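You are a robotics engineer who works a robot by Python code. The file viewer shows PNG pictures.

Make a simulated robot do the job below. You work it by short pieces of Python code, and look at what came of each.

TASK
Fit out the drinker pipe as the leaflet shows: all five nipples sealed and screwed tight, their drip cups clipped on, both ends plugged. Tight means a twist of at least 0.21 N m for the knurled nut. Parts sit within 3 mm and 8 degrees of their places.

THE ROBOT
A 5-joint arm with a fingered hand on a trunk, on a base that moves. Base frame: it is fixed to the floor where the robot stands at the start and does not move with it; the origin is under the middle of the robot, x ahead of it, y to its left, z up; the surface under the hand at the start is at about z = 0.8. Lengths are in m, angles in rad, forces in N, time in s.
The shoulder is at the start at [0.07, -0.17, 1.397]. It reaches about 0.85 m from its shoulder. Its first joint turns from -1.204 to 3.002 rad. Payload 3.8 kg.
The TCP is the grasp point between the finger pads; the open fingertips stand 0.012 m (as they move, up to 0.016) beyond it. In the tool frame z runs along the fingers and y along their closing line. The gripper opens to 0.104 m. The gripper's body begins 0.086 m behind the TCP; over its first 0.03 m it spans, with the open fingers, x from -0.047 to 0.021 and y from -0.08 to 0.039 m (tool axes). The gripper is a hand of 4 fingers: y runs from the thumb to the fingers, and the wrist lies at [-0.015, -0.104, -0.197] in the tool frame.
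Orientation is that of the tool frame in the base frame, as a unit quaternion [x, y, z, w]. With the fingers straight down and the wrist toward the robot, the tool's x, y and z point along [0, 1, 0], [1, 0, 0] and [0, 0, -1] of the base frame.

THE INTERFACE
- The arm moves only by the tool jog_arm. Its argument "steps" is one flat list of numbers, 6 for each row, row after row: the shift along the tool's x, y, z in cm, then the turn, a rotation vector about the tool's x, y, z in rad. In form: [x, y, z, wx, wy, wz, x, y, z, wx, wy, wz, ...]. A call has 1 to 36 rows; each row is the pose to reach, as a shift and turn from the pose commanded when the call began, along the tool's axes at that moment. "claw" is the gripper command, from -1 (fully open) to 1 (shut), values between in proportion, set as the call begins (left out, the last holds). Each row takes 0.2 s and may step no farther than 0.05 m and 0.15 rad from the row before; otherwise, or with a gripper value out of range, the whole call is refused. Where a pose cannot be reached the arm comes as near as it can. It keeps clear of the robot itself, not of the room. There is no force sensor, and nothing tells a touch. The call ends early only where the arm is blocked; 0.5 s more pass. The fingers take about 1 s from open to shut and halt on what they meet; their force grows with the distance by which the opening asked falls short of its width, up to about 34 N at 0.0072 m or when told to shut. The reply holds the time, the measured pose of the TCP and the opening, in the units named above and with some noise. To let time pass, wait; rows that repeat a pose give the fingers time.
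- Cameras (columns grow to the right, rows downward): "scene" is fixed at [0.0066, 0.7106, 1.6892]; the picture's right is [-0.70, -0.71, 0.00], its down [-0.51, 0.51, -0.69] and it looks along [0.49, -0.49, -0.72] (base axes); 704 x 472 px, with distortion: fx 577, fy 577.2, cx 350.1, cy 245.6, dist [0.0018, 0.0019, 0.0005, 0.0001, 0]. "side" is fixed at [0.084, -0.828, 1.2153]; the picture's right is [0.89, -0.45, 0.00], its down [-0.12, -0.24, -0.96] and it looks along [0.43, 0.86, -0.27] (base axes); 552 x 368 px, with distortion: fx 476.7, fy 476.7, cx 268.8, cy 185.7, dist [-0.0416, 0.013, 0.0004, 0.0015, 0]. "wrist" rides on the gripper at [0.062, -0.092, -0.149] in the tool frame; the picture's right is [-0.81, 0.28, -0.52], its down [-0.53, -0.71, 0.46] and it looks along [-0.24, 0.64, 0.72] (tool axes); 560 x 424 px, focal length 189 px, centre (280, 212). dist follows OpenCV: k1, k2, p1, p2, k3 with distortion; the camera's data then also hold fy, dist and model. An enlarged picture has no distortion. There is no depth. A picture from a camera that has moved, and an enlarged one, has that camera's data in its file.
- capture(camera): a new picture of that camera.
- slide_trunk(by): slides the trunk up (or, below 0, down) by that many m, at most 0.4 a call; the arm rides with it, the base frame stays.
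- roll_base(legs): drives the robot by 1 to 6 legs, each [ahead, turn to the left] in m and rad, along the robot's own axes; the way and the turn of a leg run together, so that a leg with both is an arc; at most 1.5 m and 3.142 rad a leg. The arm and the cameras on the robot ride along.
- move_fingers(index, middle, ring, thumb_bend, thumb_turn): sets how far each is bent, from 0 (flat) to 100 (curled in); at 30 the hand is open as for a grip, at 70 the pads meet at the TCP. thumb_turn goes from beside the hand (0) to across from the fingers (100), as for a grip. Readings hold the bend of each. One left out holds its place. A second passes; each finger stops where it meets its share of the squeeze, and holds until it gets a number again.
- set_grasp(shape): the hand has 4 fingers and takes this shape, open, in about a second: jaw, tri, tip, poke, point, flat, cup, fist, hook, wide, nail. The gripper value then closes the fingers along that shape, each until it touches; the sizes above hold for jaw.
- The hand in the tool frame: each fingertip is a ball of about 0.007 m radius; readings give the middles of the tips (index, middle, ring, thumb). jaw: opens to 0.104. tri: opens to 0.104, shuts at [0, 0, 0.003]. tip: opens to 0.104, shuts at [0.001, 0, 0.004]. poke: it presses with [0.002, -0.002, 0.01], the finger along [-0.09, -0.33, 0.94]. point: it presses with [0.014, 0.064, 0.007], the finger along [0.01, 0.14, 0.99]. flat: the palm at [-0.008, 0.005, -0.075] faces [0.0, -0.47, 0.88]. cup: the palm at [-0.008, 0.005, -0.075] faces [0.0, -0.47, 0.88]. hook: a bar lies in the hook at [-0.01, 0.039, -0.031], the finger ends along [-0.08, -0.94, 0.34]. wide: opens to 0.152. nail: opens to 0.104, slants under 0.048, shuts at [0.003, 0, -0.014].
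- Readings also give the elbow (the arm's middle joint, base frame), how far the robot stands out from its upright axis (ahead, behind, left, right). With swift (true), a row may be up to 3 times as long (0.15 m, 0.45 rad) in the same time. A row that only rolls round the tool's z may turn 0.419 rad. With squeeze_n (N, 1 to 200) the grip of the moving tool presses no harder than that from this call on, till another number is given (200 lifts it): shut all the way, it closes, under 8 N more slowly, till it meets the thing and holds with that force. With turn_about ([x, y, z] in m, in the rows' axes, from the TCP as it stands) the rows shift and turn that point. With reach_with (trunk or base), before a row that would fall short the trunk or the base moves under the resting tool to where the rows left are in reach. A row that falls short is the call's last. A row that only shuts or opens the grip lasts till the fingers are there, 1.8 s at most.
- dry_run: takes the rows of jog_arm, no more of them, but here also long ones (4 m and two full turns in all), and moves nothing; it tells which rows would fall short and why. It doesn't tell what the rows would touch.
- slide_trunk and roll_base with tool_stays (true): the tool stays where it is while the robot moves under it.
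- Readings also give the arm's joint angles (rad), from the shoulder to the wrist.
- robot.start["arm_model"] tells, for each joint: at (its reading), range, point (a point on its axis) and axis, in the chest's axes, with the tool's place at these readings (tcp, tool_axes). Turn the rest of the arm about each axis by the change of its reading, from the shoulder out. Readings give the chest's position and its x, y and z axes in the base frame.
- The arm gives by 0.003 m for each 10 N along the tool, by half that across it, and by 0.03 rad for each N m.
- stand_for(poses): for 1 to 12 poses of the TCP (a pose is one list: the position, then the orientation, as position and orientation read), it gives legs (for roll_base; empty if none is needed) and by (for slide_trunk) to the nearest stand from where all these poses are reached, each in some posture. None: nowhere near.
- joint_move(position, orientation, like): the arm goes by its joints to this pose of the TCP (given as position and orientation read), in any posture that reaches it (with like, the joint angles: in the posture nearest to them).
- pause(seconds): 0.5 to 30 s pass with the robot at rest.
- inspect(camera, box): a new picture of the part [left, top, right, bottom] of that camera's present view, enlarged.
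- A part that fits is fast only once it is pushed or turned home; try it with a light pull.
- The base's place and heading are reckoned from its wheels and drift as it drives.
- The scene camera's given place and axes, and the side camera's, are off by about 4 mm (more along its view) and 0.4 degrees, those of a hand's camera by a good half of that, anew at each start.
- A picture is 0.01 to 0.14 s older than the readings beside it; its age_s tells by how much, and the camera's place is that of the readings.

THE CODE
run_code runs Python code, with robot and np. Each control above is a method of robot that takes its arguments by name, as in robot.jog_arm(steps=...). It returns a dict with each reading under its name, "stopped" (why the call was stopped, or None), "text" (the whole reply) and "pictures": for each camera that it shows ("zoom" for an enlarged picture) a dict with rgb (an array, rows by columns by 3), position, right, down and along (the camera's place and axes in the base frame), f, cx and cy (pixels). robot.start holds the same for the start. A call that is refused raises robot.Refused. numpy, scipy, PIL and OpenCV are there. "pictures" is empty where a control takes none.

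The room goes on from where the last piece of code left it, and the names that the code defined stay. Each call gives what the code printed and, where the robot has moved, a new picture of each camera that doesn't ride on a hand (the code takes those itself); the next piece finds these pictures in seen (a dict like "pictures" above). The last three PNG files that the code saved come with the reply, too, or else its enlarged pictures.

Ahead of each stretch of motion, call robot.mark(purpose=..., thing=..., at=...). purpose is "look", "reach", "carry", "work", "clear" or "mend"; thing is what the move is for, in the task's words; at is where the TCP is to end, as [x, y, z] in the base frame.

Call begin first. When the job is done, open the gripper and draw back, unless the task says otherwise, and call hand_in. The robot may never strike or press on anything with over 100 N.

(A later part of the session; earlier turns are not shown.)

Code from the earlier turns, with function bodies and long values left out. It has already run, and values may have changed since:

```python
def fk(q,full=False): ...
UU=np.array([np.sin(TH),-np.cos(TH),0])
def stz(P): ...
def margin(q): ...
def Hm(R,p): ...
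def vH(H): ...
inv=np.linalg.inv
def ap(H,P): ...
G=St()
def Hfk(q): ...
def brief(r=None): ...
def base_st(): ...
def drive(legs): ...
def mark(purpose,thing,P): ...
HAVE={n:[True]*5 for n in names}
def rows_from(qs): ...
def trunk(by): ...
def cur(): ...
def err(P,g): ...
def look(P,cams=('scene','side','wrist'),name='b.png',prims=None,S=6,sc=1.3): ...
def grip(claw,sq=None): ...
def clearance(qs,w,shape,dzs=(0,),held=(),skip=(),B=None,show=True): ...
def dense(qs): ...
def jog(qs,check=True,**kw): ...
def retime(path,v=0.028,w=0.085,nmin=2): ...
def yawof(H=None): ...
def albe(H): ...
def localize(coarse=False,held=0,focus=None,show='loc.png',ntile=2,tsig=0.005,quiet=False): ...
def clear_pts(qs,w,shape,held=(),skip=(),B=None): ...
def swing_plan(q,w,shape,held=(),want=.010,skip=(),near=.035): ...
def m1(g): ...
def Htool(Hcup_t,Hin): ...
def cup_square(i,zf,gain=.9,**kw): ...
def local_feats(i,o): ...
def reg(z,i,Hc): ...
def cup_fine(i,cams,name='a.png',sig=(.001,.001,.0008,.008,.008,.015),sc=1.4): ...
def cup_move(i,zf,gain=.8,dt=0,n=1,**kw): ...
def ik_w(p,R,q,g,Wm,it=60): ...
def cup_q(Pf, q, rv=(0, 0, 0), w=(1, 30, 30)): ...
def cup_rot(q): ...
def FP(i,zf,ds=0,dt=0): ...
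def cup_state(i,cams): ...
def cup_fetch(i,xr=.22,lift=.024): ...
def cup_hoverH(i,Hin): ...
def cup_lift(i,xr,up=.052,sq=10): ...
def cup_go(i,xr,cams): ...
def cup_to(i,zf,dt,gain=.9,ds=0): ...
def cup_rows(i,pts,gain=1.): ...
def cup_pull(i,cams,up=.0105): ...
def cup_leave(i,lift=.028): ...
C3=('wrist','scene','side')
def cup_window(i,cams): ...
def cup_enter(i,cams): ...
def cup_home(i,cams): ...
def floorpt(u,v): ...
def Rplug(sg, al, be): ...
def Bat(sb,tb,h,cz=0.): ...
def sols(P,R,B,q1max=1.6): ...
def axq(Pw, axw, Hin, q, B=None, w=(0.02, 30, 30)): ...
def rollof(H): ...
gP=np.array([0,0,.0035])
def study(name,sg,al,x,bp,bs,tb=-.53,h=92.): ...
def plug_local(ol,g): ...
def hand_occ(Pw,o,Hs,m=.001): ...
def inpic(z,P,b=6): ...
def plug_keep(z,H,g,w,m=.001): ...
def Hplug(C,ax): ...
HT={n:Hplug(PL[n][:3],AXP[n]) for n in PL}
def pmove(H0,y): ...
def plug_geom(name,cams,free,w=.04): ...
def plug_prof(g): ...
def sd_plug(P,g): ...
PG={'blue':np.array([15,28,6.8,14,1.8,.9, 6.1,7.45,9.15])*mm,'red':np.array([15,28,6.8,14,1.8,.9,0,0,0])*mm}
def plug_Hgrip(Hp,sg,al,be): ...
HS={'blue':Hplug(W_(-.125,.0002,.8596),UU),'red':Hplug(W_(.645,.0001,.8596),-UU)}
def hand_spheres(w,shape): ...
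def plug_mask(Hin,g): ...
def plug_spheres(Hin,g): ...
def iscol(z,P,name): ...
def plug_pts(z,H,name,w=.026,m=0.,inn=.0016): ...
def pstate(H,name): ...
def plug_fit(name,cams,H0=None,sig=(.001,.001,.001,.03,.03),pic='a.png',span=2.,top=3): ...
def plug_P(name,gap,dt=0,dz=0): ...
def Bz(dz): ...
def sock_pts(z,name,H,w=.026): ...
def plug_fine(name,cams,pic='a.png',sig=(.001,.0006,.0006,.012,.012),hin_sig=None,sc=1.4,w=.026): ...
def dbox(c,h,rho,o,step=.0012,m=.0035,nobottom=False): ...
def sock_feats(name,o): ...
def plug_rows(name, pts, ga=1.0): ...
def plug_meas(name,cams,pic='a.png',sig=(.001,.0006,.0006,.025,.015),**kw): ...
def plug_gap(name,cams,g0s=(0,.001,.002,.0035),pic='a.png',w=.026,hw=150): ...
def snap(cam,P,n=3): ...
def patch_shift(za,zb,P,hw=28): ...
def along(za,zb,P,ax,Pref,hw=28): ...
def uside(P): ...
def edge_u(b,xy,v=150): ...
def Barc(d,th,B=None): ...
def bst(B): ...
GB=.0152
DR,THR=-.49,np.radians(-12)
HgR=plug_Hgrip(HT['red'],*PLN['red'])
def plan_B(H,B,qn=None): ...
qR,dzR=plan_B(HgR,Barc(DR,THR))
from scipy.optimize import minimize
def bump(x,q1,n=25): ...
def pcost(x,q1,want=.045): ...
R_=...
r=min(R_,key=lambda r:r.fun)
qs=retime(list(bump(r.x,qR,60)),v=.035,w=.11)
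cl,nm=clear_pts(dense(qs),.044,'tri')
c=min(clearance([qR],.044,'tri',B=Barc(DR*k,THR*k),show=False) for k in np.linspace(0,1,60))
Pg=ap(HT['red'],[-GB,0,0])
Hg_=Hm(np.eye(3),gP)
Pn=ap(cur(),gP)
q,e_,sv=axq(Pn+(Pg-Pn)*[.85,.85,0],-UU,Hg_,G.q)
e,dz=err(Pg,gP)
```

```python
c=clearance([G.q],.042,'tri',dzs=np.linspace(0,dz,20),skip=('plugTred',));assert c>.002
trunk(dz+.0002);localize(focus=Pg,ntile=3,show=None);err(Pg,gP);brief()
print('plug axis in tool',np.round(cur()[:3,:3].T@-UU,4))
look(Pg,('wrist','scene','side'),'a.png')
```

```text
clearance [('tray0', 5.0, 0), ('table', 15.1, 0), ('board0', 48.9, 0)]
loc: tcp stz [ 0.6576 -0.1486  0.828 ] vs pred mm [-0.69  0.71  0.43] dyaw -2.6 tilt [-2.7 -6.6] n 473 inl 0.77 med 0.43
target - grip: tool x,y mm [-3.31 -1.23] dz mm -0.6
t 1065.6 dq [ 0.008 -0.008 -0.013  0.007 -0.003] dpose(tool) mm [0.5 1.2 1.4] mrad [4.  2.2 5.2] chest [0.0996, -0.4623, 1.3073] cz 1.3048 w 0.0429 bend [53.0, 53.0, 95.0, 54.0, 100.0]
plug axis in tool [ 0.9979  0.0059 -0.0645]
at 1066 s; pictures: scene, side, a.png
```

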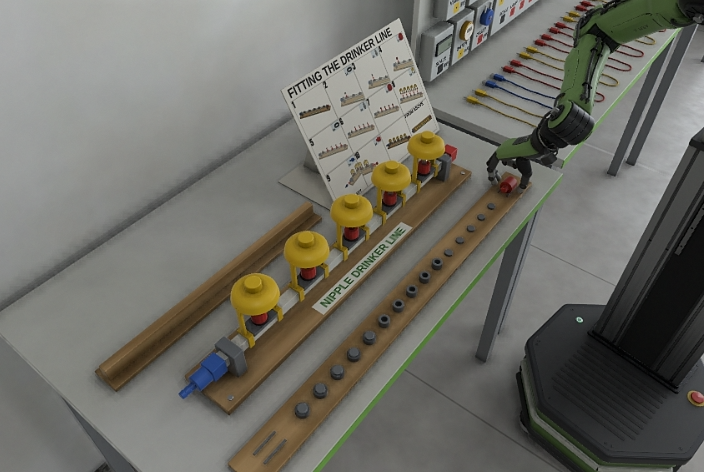

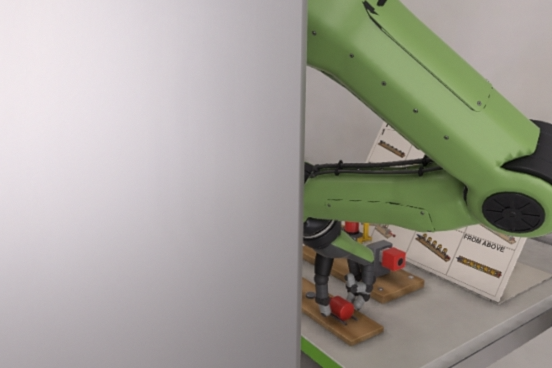

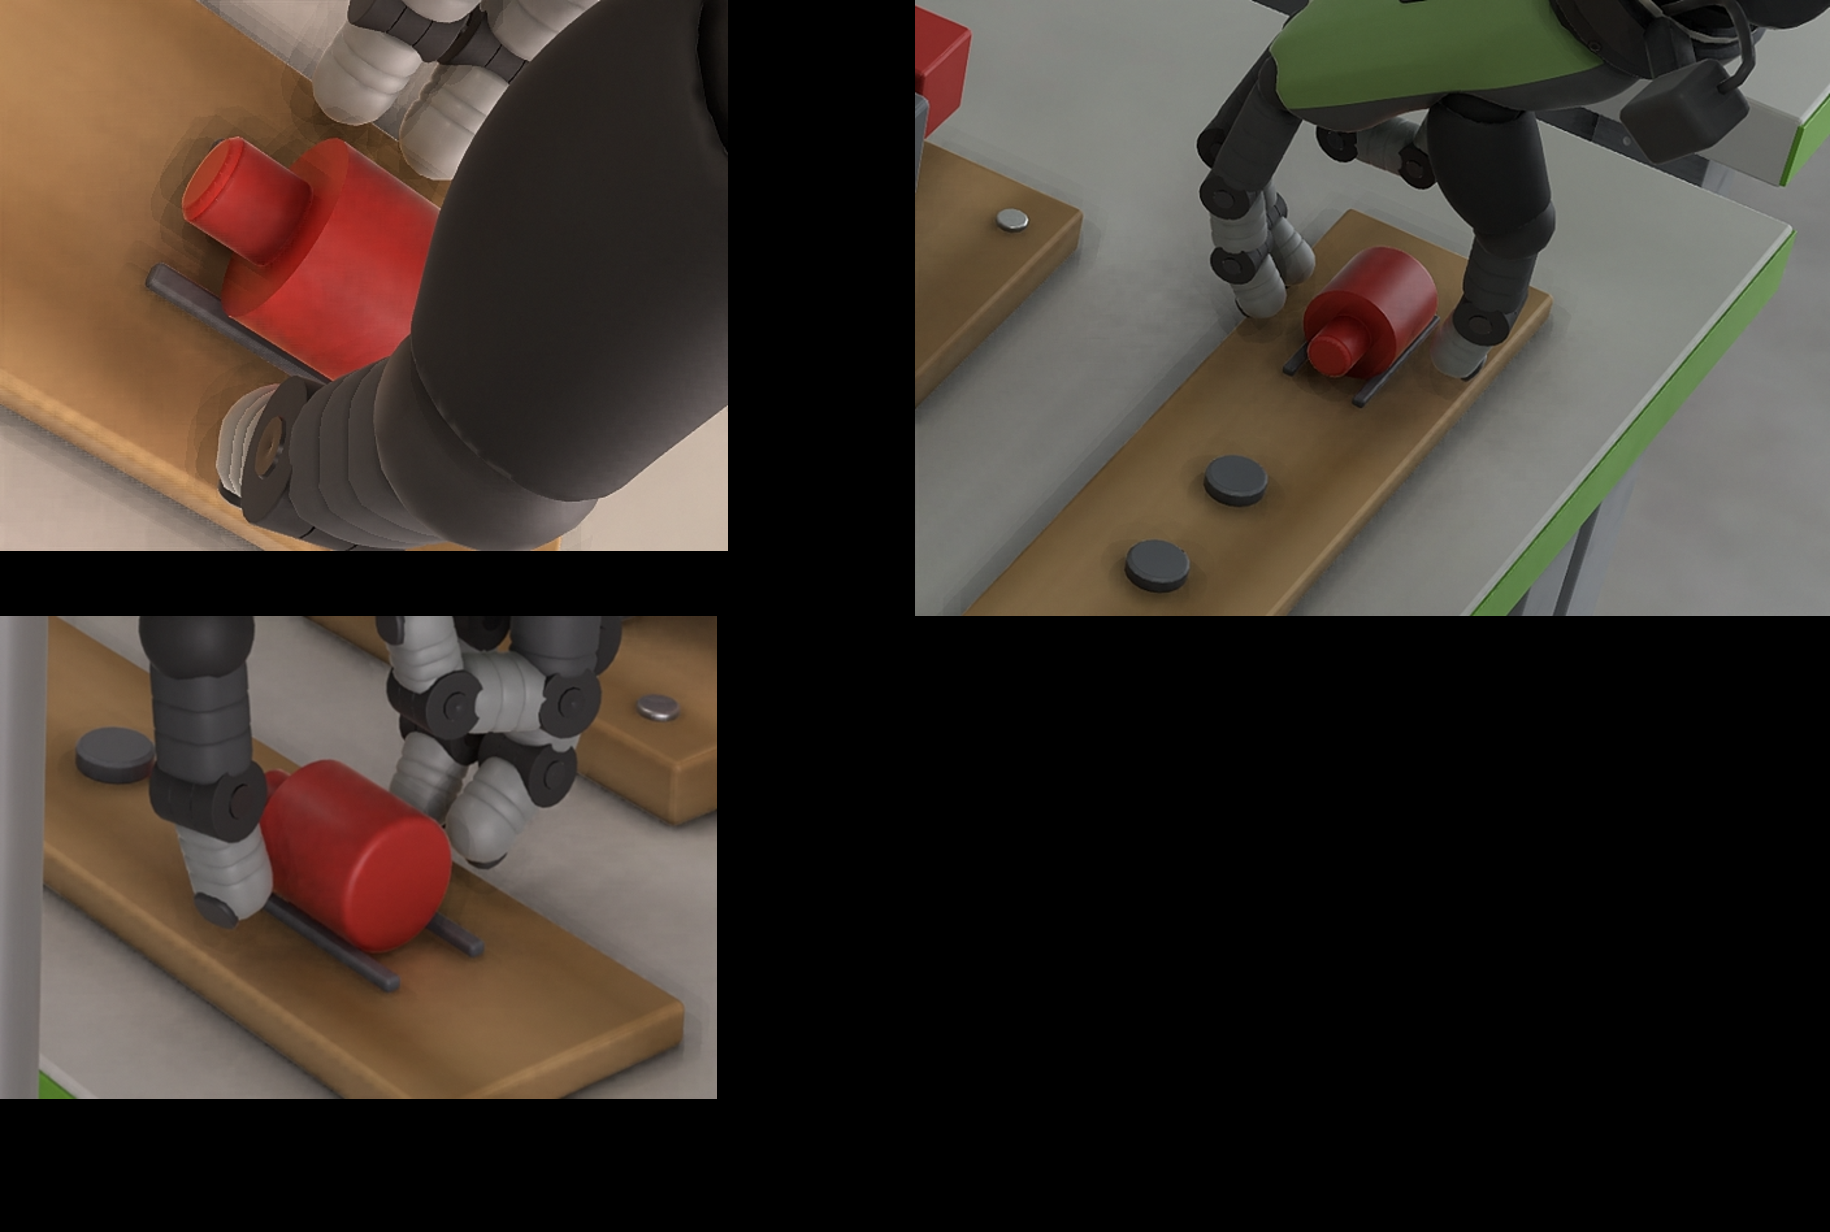

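```python
Hg_=Hm(np.eye(3),gP);Hg_[:3,0]=cur()[:3,:3].T@-UU
Pn=ap(cur(),gP);q,e_,sv=axq(Pn+(Pg-[0,0,.0004]-Pn)*[.95,.95,.9],-UU,Hg_,G.q);print(np.round(q-G.q,4),e_,rollof(G.B@Hfk(q)))
jog([(q+G.q)/2,q]);localize(focus=Pg,ntile=3,show=None);e,dz=err(Pg,gP);print('plug axis in tool',np.round(cur()[:3,:3].T@-UU,4))
assert abs(e[0])<.0012 and abs(e[1])<.002 and -.0012<dz<.002
grip(1,25);HAVE['plug']['red']=False;G.Hin=inv(cur())@HT['red'];plug_mask(G.Hin,PG['red'])
mark('carry','red plug',(HS['red']@inv(G.Hin))[:3,3])
for dz in(.08,.10,.12,.14):
    q,e,sv=axq(plug_P('red',.026),-UU,G.Hin,[-.65,.85,1.65,-1.2,1.9],Bz(dz));q2,e2,sv2=axq(plug_P('red',-.008),-UU,G.Hin,q,Bz(dz))
    print(dz,np.round(q,2),round(e,5),'roll %.1f %.1f mg %.2f %.2f sv %.3f'%(rollof(G.B@Hfk(q)),rollof(G.B@Hfk(q2)),margin(q),margin(q2),sv2),np.round((q2-q)/.034,2))
    clearance([q,q2],.028,'tri',B=Bz(dz))
look(Pg,('wrist','side'),'a.png')
```

```text
[-0.0125  0.0026  0.0023  0.0078  0.0084] 6.238654858080763e-10 -2.7295478048135027
loc: tcp stz [ 0.6615 -0.1498  0.8268] vs pred mm [ 0.67  0.01 -0.33] dyaw 0.3 tilt [-2.9 -5.8] n 445 inl 0.75 med 0.43
target - grip: tool x,y mm [ 0.51 -0.07] dz mm 0.6
plug axis in tool [ 0.9978  0.0061 -0.0653]
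grip t 1067.8 w 0.0215 bend [60.0, 61.0, 98.0, 62.0, 100.0] tips [[0.0087, 0.0192, 0.0041], [-0.0096, 0.0183, 0.0042], [-0.0246, -0.0068, -0.0592], [0.0, -0.019, 0.0031]]
0.08 [-0.79  0.97  1.84 -1.26  2.04] 0.0 roll 6.9 6.9 mg 0.36 0.50 sv 0.045 [ 4.06 -1.98 -0.85 -1.54 -3.83]
clearance [('skR0', -1.2, 1), ('pipe', 18.2, 1), ('brR0', 29.1, 1)]
0.1 [-0.74  0.91  1.77 -1.2   1.97] 0.0 roll 5.1 5.1 mg 0.41 0.54 sv 0.048 [ 3.76 -1.69 -0.85 -1.54 -3.37]
clearance [('skR0', -1.2, 1), ('pipe', 18.2, 1), ('brR0', 29.1, 1)]
0.12 [-0.69  0.86  1.69 -1.14  1.91] 0.0 roll 3.4 3.4 mg 0.46 0.58 sv 0.051 [ 3.52 -1.46 -0.85 -1.51 -2.98]
clearance [('skR0', -1.2, 1), ('pipe', 18.2, 1), ('brR0', 29.1, 1)]
0.14 [-0.64  0.81  1.61 -1.09  1.85] 0.0 roll 1.9 1.8 mg 0.51 0.63 sv 0.054 [ 3.31 -1.26 -0.87 -1.47 -2.65]
clearance [('skR0', -1.2, 1), ('pipe', 18.2, 1), ('brR0', 29.2, 1)]
at 1068 s; pictures: scene, side, a.png
```

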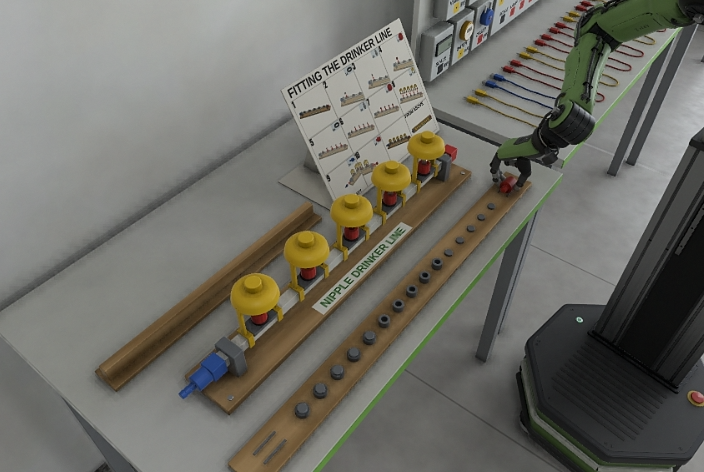

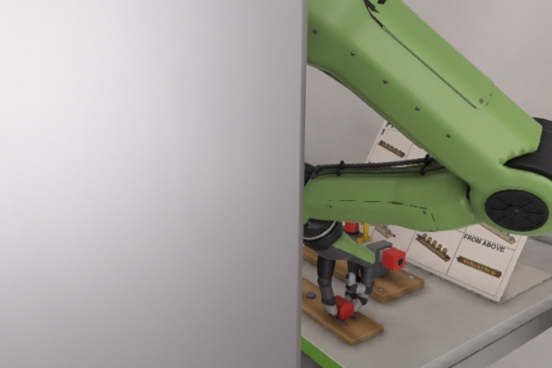

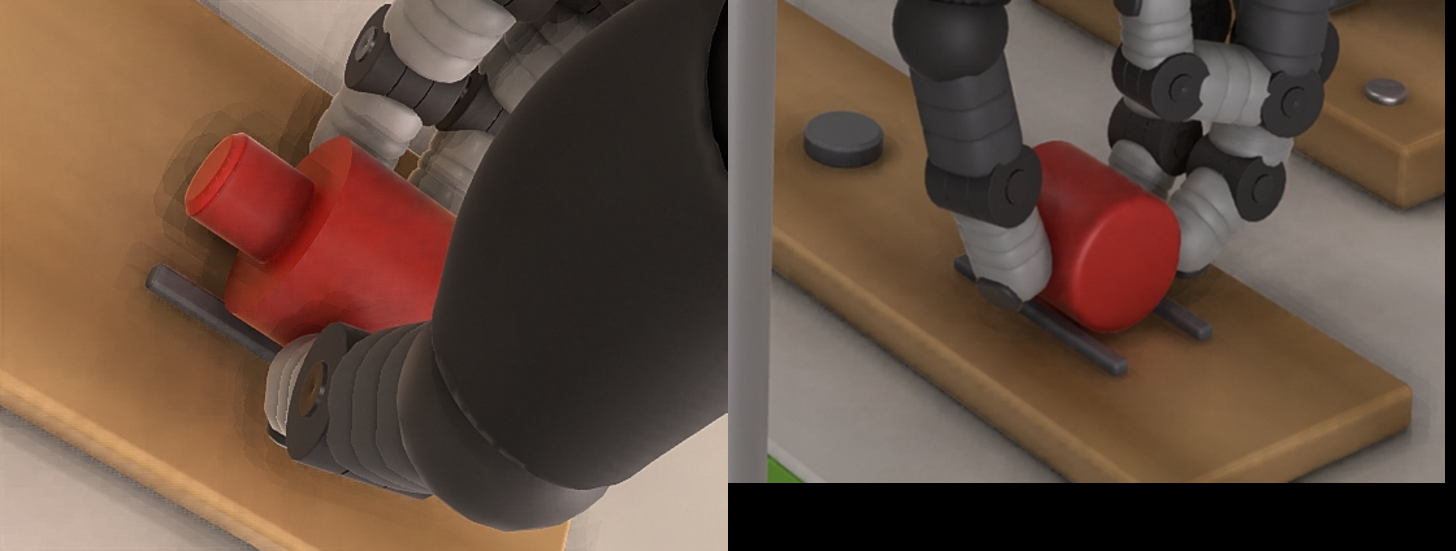

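```python
trunk(.12);localize(ntile=3,show=None);H=plug_fit('red',C3,sig=(.001,.0015,.0015,.04,.04),pic='b.png')
assert G.V and abs(ap(G.Hin,[-GB,0,0])[0])<.002
q,e,sv=axq(plug_P('red',.028),-UU,G.Hin,[-.69,.86,1.69,-1.14,1.91]);assert e<1e-5;Hs=plug_spheres(G.Hin,PG['red'])
qs,sl=swing_plan(q,.028,'tri',Hs,want=.012);assert sl>-.002
jog(qs);localize(focus=HS['red'][:3,3],ntile=3,show=None);brief()
H=plug_fit('red',C3,sig=(.0007,.0007,.0007,.03,.02),pic=None);H=plug_fine('red',C3,sig=(.001,.0006,.0006,.025,.015))
```

```text
loc: tcp stz [ 0.6611 -0.1507  0.9475] vs pred mm [-0.4  -0.95  0.72] dyaw -0.5 tilt [-1.2 -4.6] n 592 inl 0.79 med 0.35
shoulder [ 646.5  -150.2   943.92] gap 1.50 | tip off t -150.11 z 84.41 | axis dt/ds -0.78 dz/ds -0.35 deg 
  in hand [-0.39  0.48  3.67] axis [ 0.9971  0.0188 -0.0731] n [77, 50, 43] inl 0.72 sd [0.02 0.03 0.04 1.52 1.54]
swing (0.08, 0.06, 1) rows 9 slack -0.2 clear 9.6 skR0 start 116.6 max tilt 5.8
loc: tcp stz [ 0.6884 -0.0012  0.8619] vs pred mm [ 0.85 -0.64 -1.32] dyaw 1.5 tilt [-2.5 -2.3] n 360 inl 0.72 med 0.44
t 1072.3 dq [ 0.007 -0.009 -0.002 -0.006 -0.003] dpose(tool) mm [ 1.4 -2.1  2.6] mrad [ 3.9 -1.5  6.3] chest [0.1016, -0.4629, 1.425] cz 1.4248 w 0.0204 bend [61.0, 61.0, 100.0, 62.0, 100.0]
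shoulder [674.28  -1.24 858.09] gap 29.28 | tip off t -1.99 z -1.61 | axis dt/ds 2.70 dz/ds 0.42 deg 
  in hand [-0.78  0.47  3.79] axis [ 0.9971 -0.027  -0.0708] n [78, 54, 39] inl 0.75 sd [0.03 0.05 0.06 1.63 1.57]
FINE shoulder [673.7   -1.94 858.61] gap 28.70 | tip off t -2.54 z -1.14 | axis dt/ds 2.06 dz/ds 0.62 deg 
  in hand [-0.39 -0.5   2.28] axis [ 0.9978 -0.0197 -0.0629] cam [ 3.45  2.92 -3.44  0.33  0.12 -0.68] px [-0.31  0.07 -0.3   0.15] n [(77, 114), (55, 95), (40, 96)] inl 0.89
at 1072 s; pictures: scene, side, b.png, a.png
```

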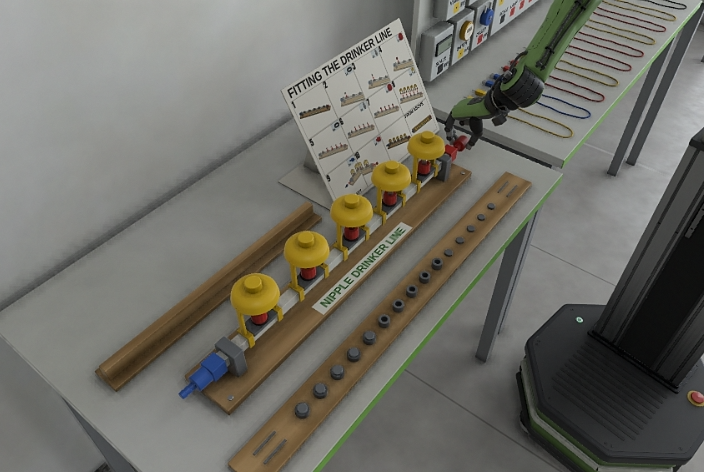

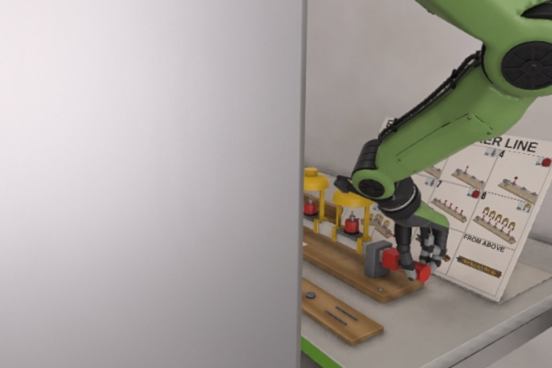

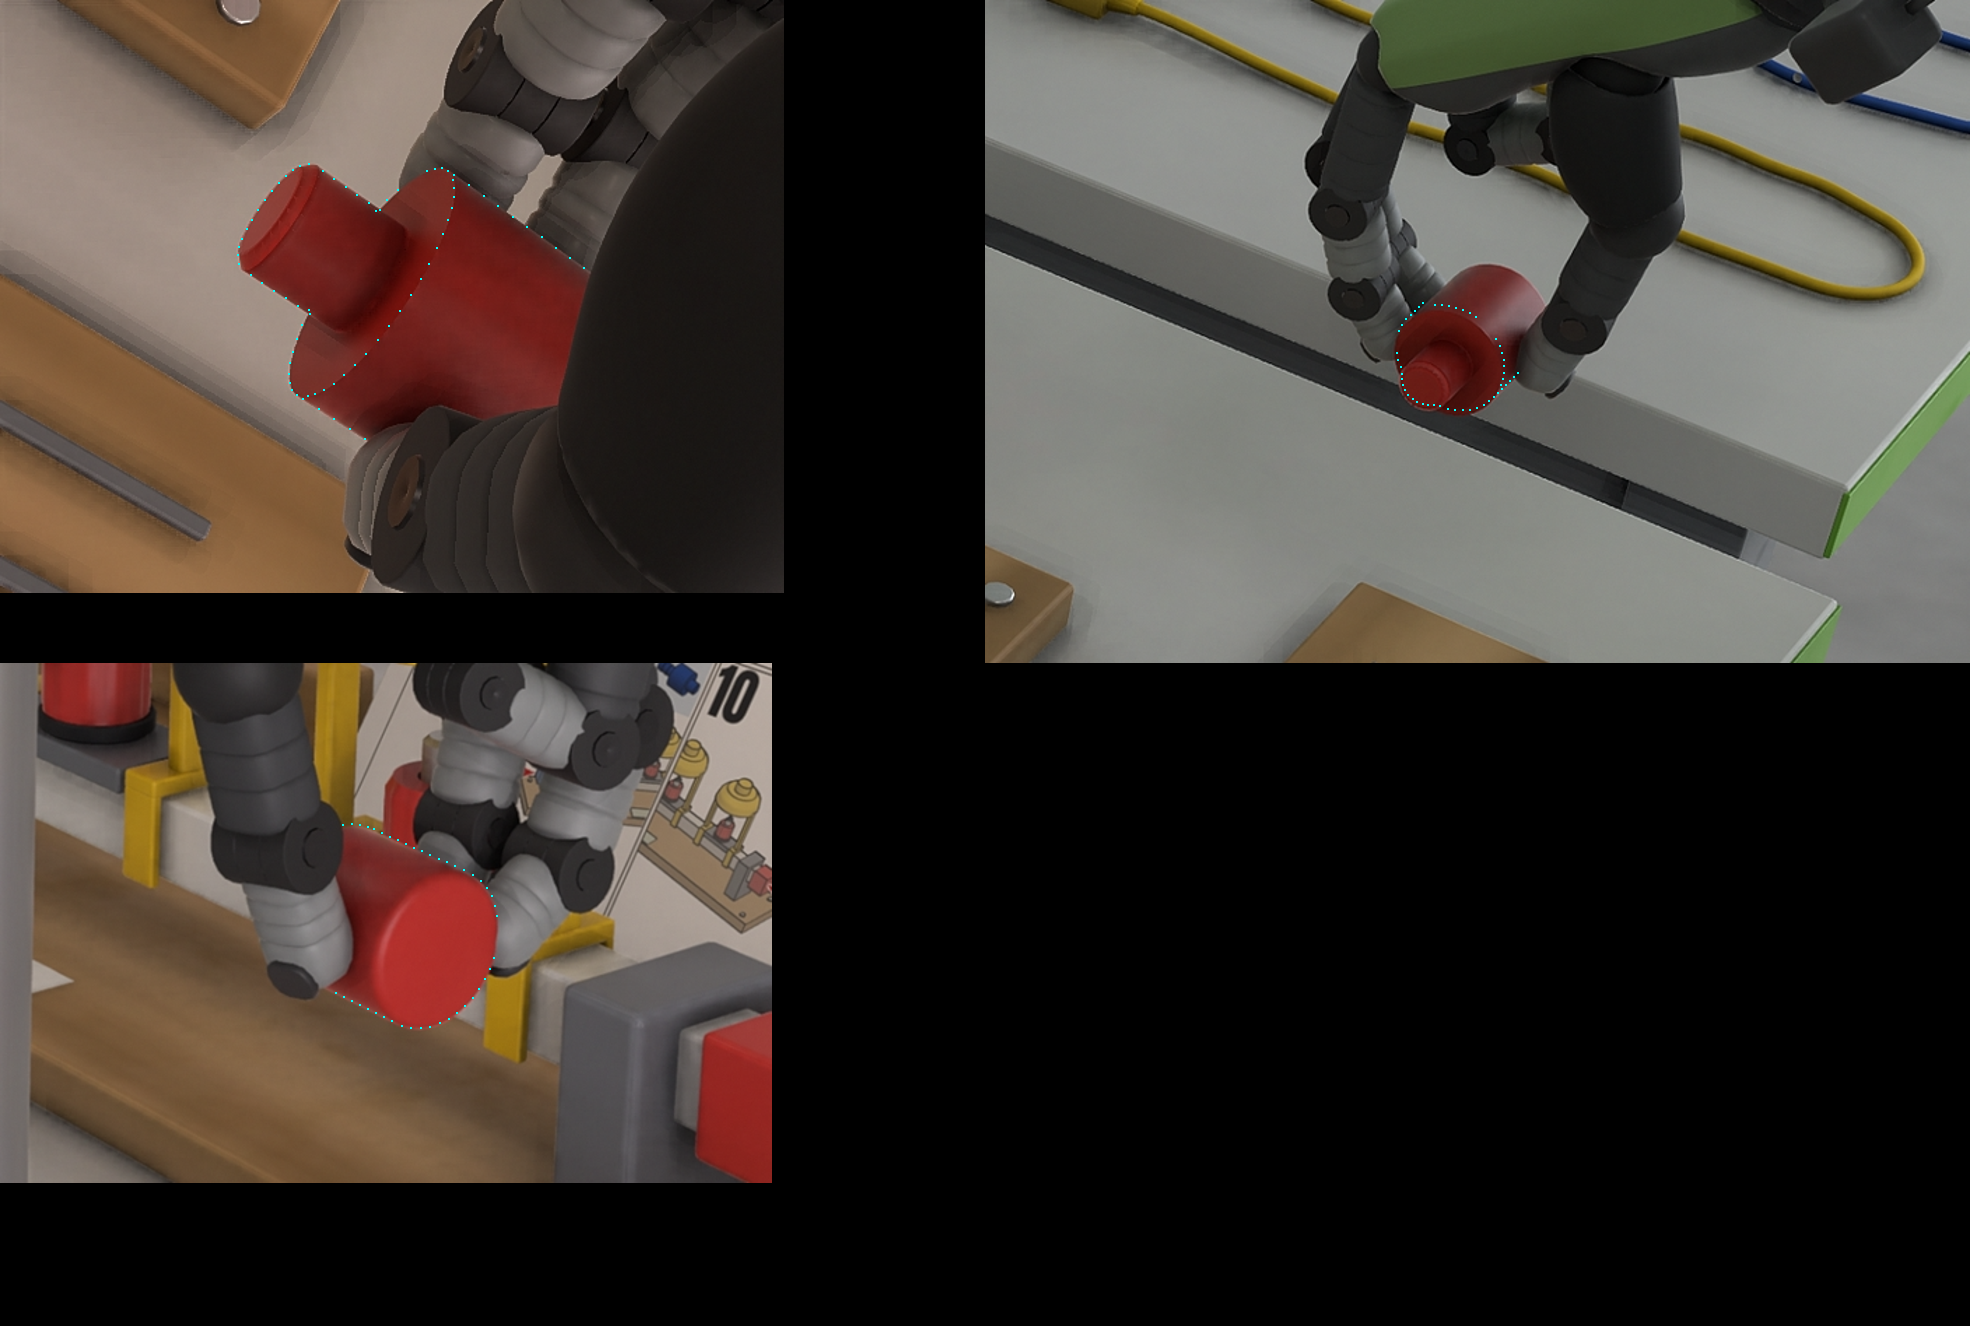

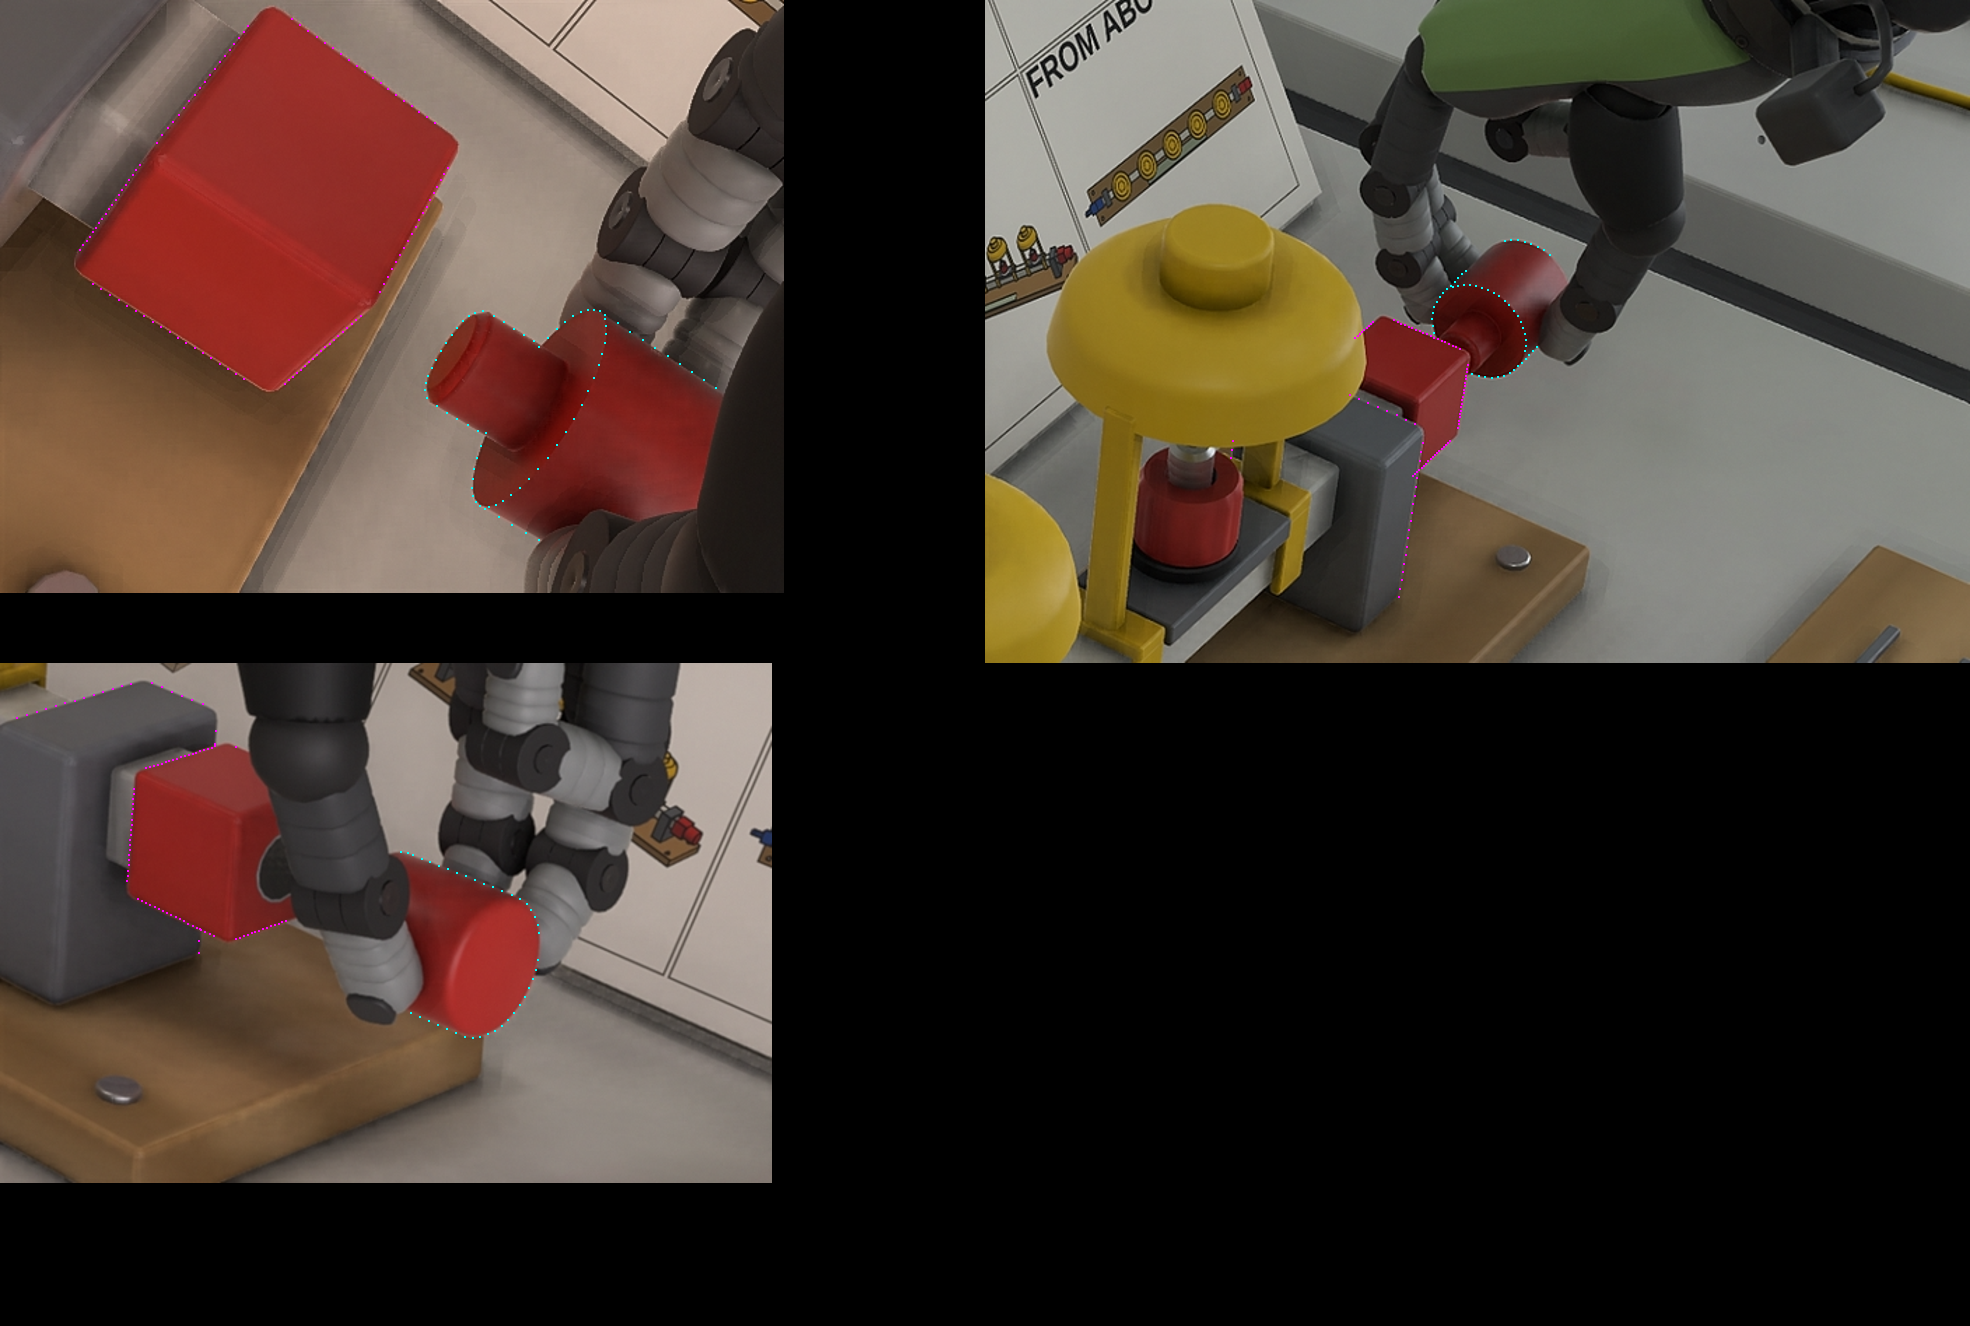

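```python
qa=plug_rows('red',[(.024,-.0008,-.0003)],.6);qb=plug_rows('red',[(.0195,0,0),(.0172,0,0)],.8)
jog(qa+qb);brief();print(G.last['fingertips']);plug_meas('red',C3,pic=None);H=plug_fine('red',C3,sig=(.001,.0006,.0006,.025,.015))
```

```text
dq [ 0.0206 -0.0082 -0.0041 -0.0194  0.0034] roll 3.5
dq [ 0.0461 -0.0183 -0.0101 -0.0337 -0.0112] roll 3.6
t 1073.2 dq [ 0.003 -0.005 -0.006  0.002  0.002] dpose(tool) mm [ 0.7 -1.7  2.2] mrad [1.7 1.1 7.2] chest [0.1016, -0.4628, 1.425] cz 1.4248 w 0.0206 bend [61.0, 61.0, 100.0, 62.0, 100.0]
[[0.0087, 0.0192, 0.0041], [-0.0096, 0.0183, 0.0042], [-0.0262, -0.0043, -0.0668], [-0.0019, -0.0191, 0.0026]]
loc: tcp stz [0.6773 0.0017 0.8623] vs pred mm [0.39 1.02 0.36] dyaw 4.5 tilt [-1.2 -6.8] n 306 inl 0.67 med 0.50
FINE shoulder [662.69   1.16 859.72] gap 17.69 | tip off t 1.02 z 0.16 | axis dt/ds 0.14 dz/ds -0.15 deg 
  in hand [-0.49 -0.37  2.54] axis [ 0.9979 -0.0146 -0.0637] cam [ 3.47 -3.2  -4.17 -0.14 -0.   -0.01] px [ 0.27 -0.27 -0.11  0.01] n [(65, 88), (46, 95), (41, 104)] inl 0.87
FINE shoulder [662.71   1.15 859.67] gap 17.71 | tip off t 1.03 z 0.12 | axis dt/ds 0.08 dz/ds -0.21 deg 
  in hand [-0.51 -0.3   2.63] axis [ 0.9978 -0.0146 -0.0641] cam [ 0.92 -2.98 -1.15 -0.06  0.    0.04] px [ 0.27 -0.29 -0.1   0.02] n [(65, 88), (47, 95), (41, 103)] inl 0.86
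at 1073 s; pictures: scene, side, a.png
```

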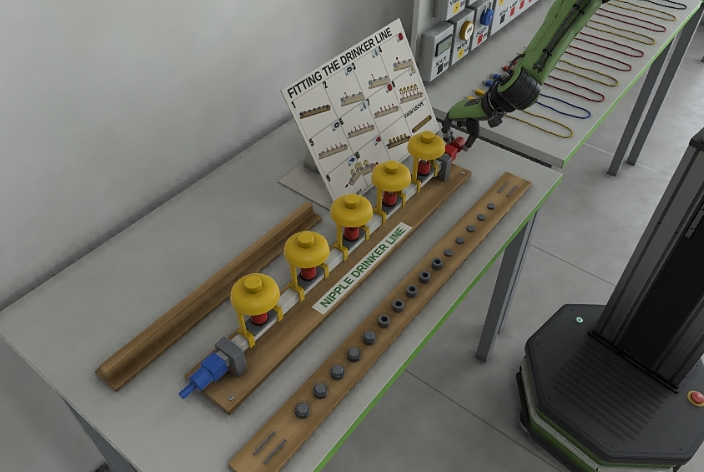

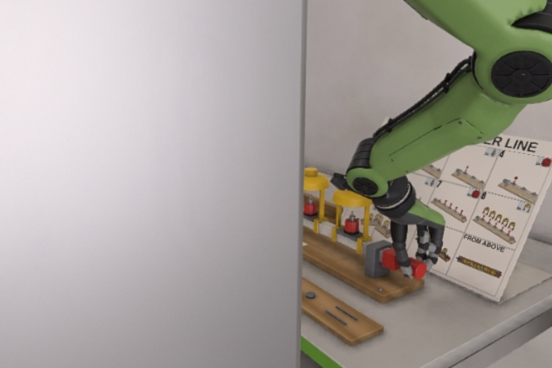

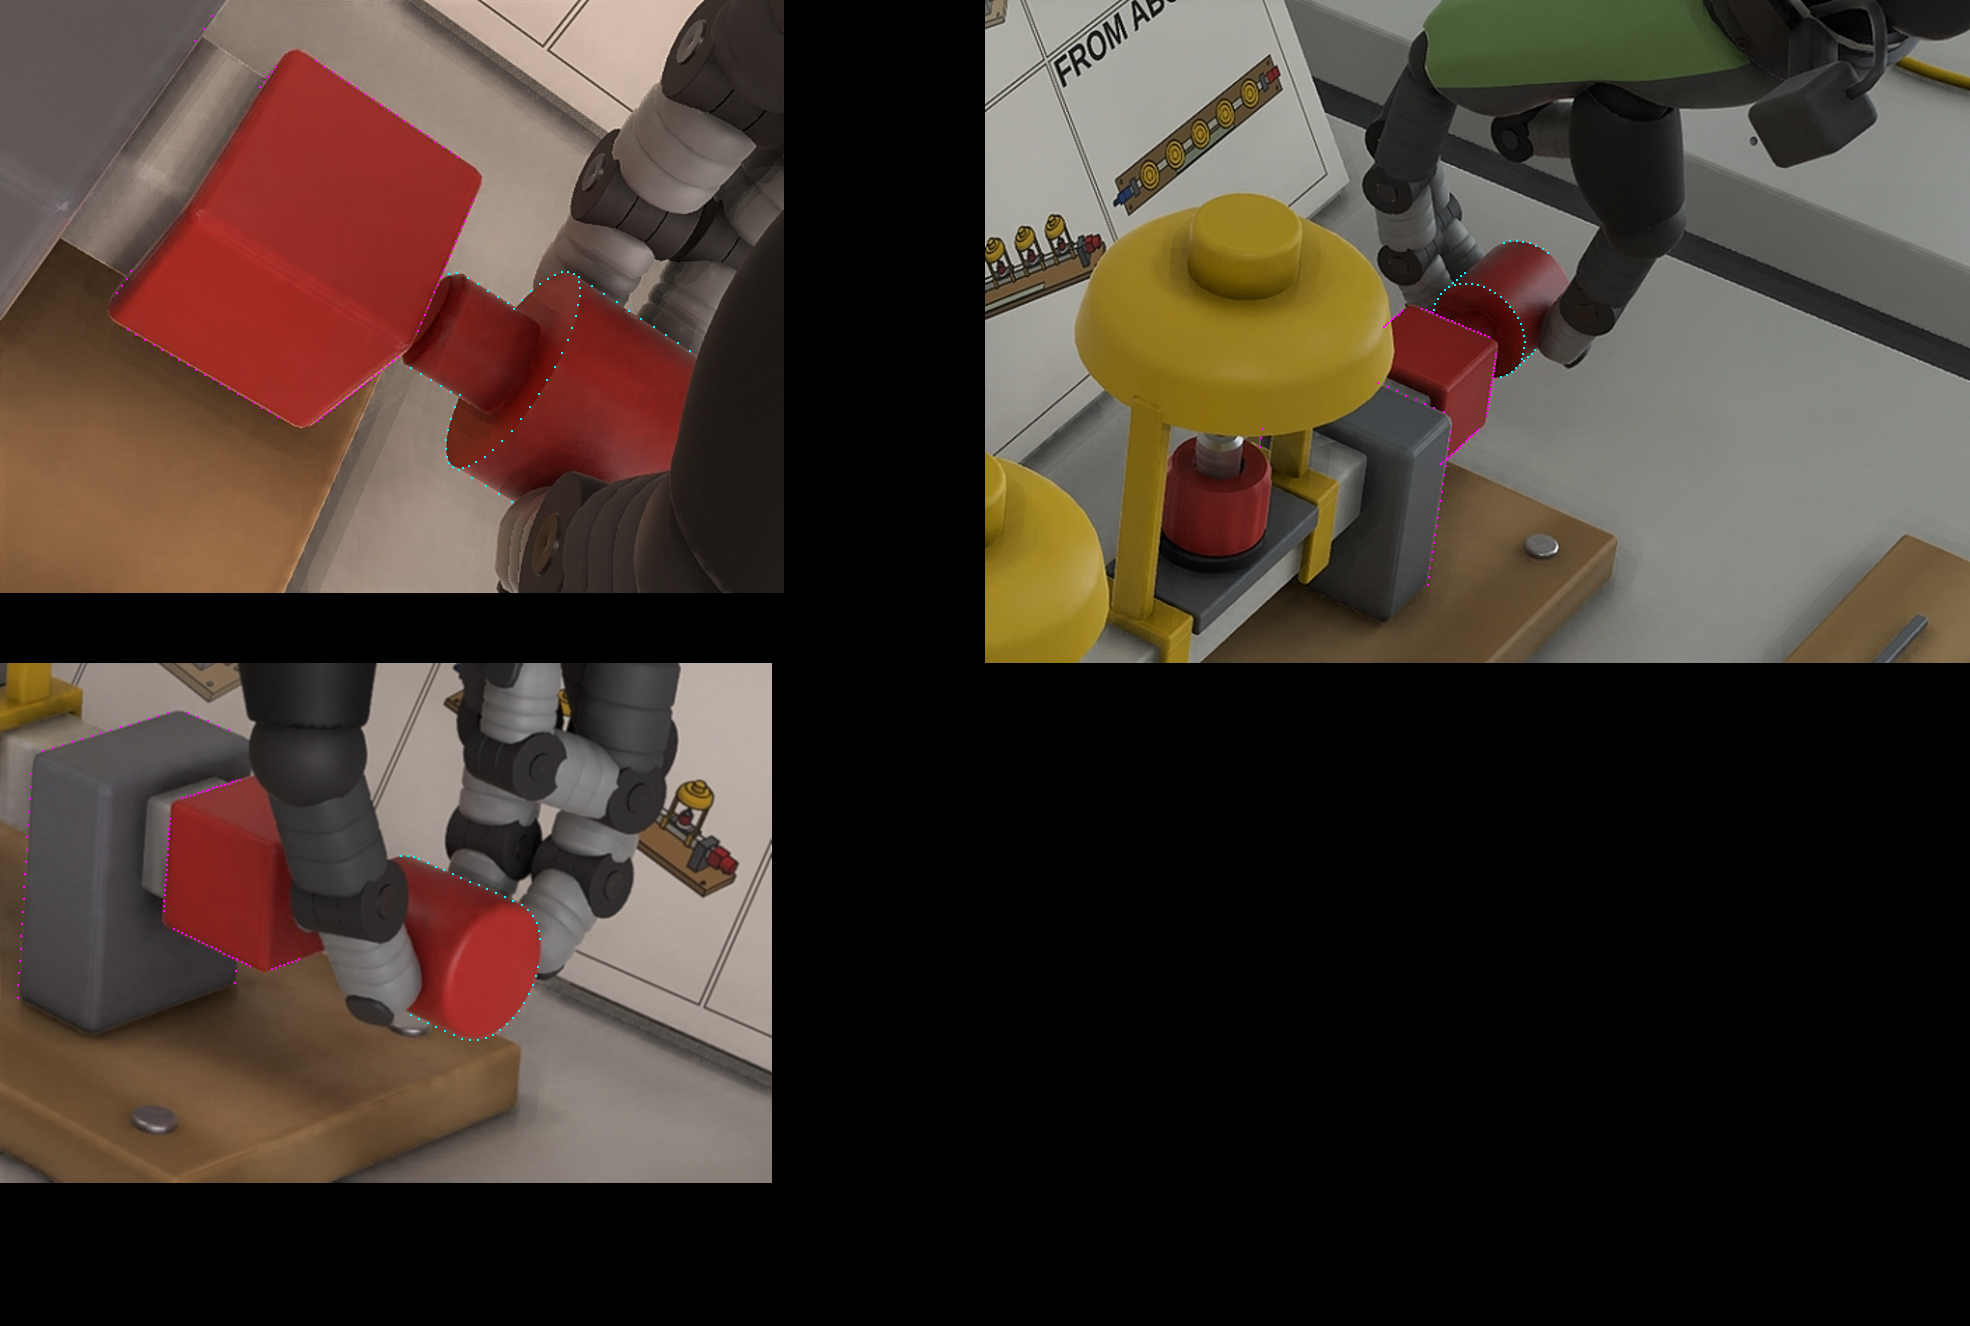

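```python
def plug_meas(name,cams,pic='a.png',sig=(.001,.0006,.0006,.025,.015),**kw):
    try: localize(focus=HS[name][:3,3],ntile=3,show=None)
    except AssertionError as ex: print('wide fit skipped',ex)
    return plug_fine(name,cams,pic=pic,sig=sig,**kw)
mark('work','red plug',(HS['red']@inv(G.Hin))[:3,3])
jog(plug_rows('red',[(.0160,.0002,0),(.0146,.0001,0),(.0130,.0001,0),(.0114,.0001,0),(.0098,.0001,0)],.5));brief();print(G.last['fingertips']);H=plug_meas('red',C3,sig=(.0015,.0006,.0006,.025,.015))
```

```text
dq [ 0.0289 -0.0135 -0.0048 -0.016  -0.026 ] roll 4.0
t 1074.6 dq [ 0.    -0.003 -0.006  0.005  0.006] dpose(tool) mm [-0.4 -0.3  1.5] mrad [2.1 1.3 7.6] chest [0.1016, -0.4632, 1.425] cz 1.4248 w 0.0206 bend [61.0, 61.0, 100.0, 62.0, 100.0]
[[0.0087, 0.0192, 0.0041], [-0.0096, 0.0183, 0.0042], [-0.0262, -0.0043, -0.0668], [-0.0019, -0.0191, 0.0026]]
wide fit skipped ('poor fit', 0.6306306306306306)
FINE shoulder [655.89   0.21 859.42] gap 10.89 | tip off t 0.15 z -0.14 | axis dt/ds -0.17 dz/ds -0.17 deg 
  in hand [-0.62 -0.04  3.18] axis [ 0.9977 -0.0131 -0.0669] cam [-1.37 -3.37 -2.33 -0.17 -0.96  0.31] px [ 0.28 -0.21 -0.05  0.1 ] n [(54, 109), (44, 95), (43, 89)] inl 0.87
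at 1075 s; pictures: scene, side, a.png
```

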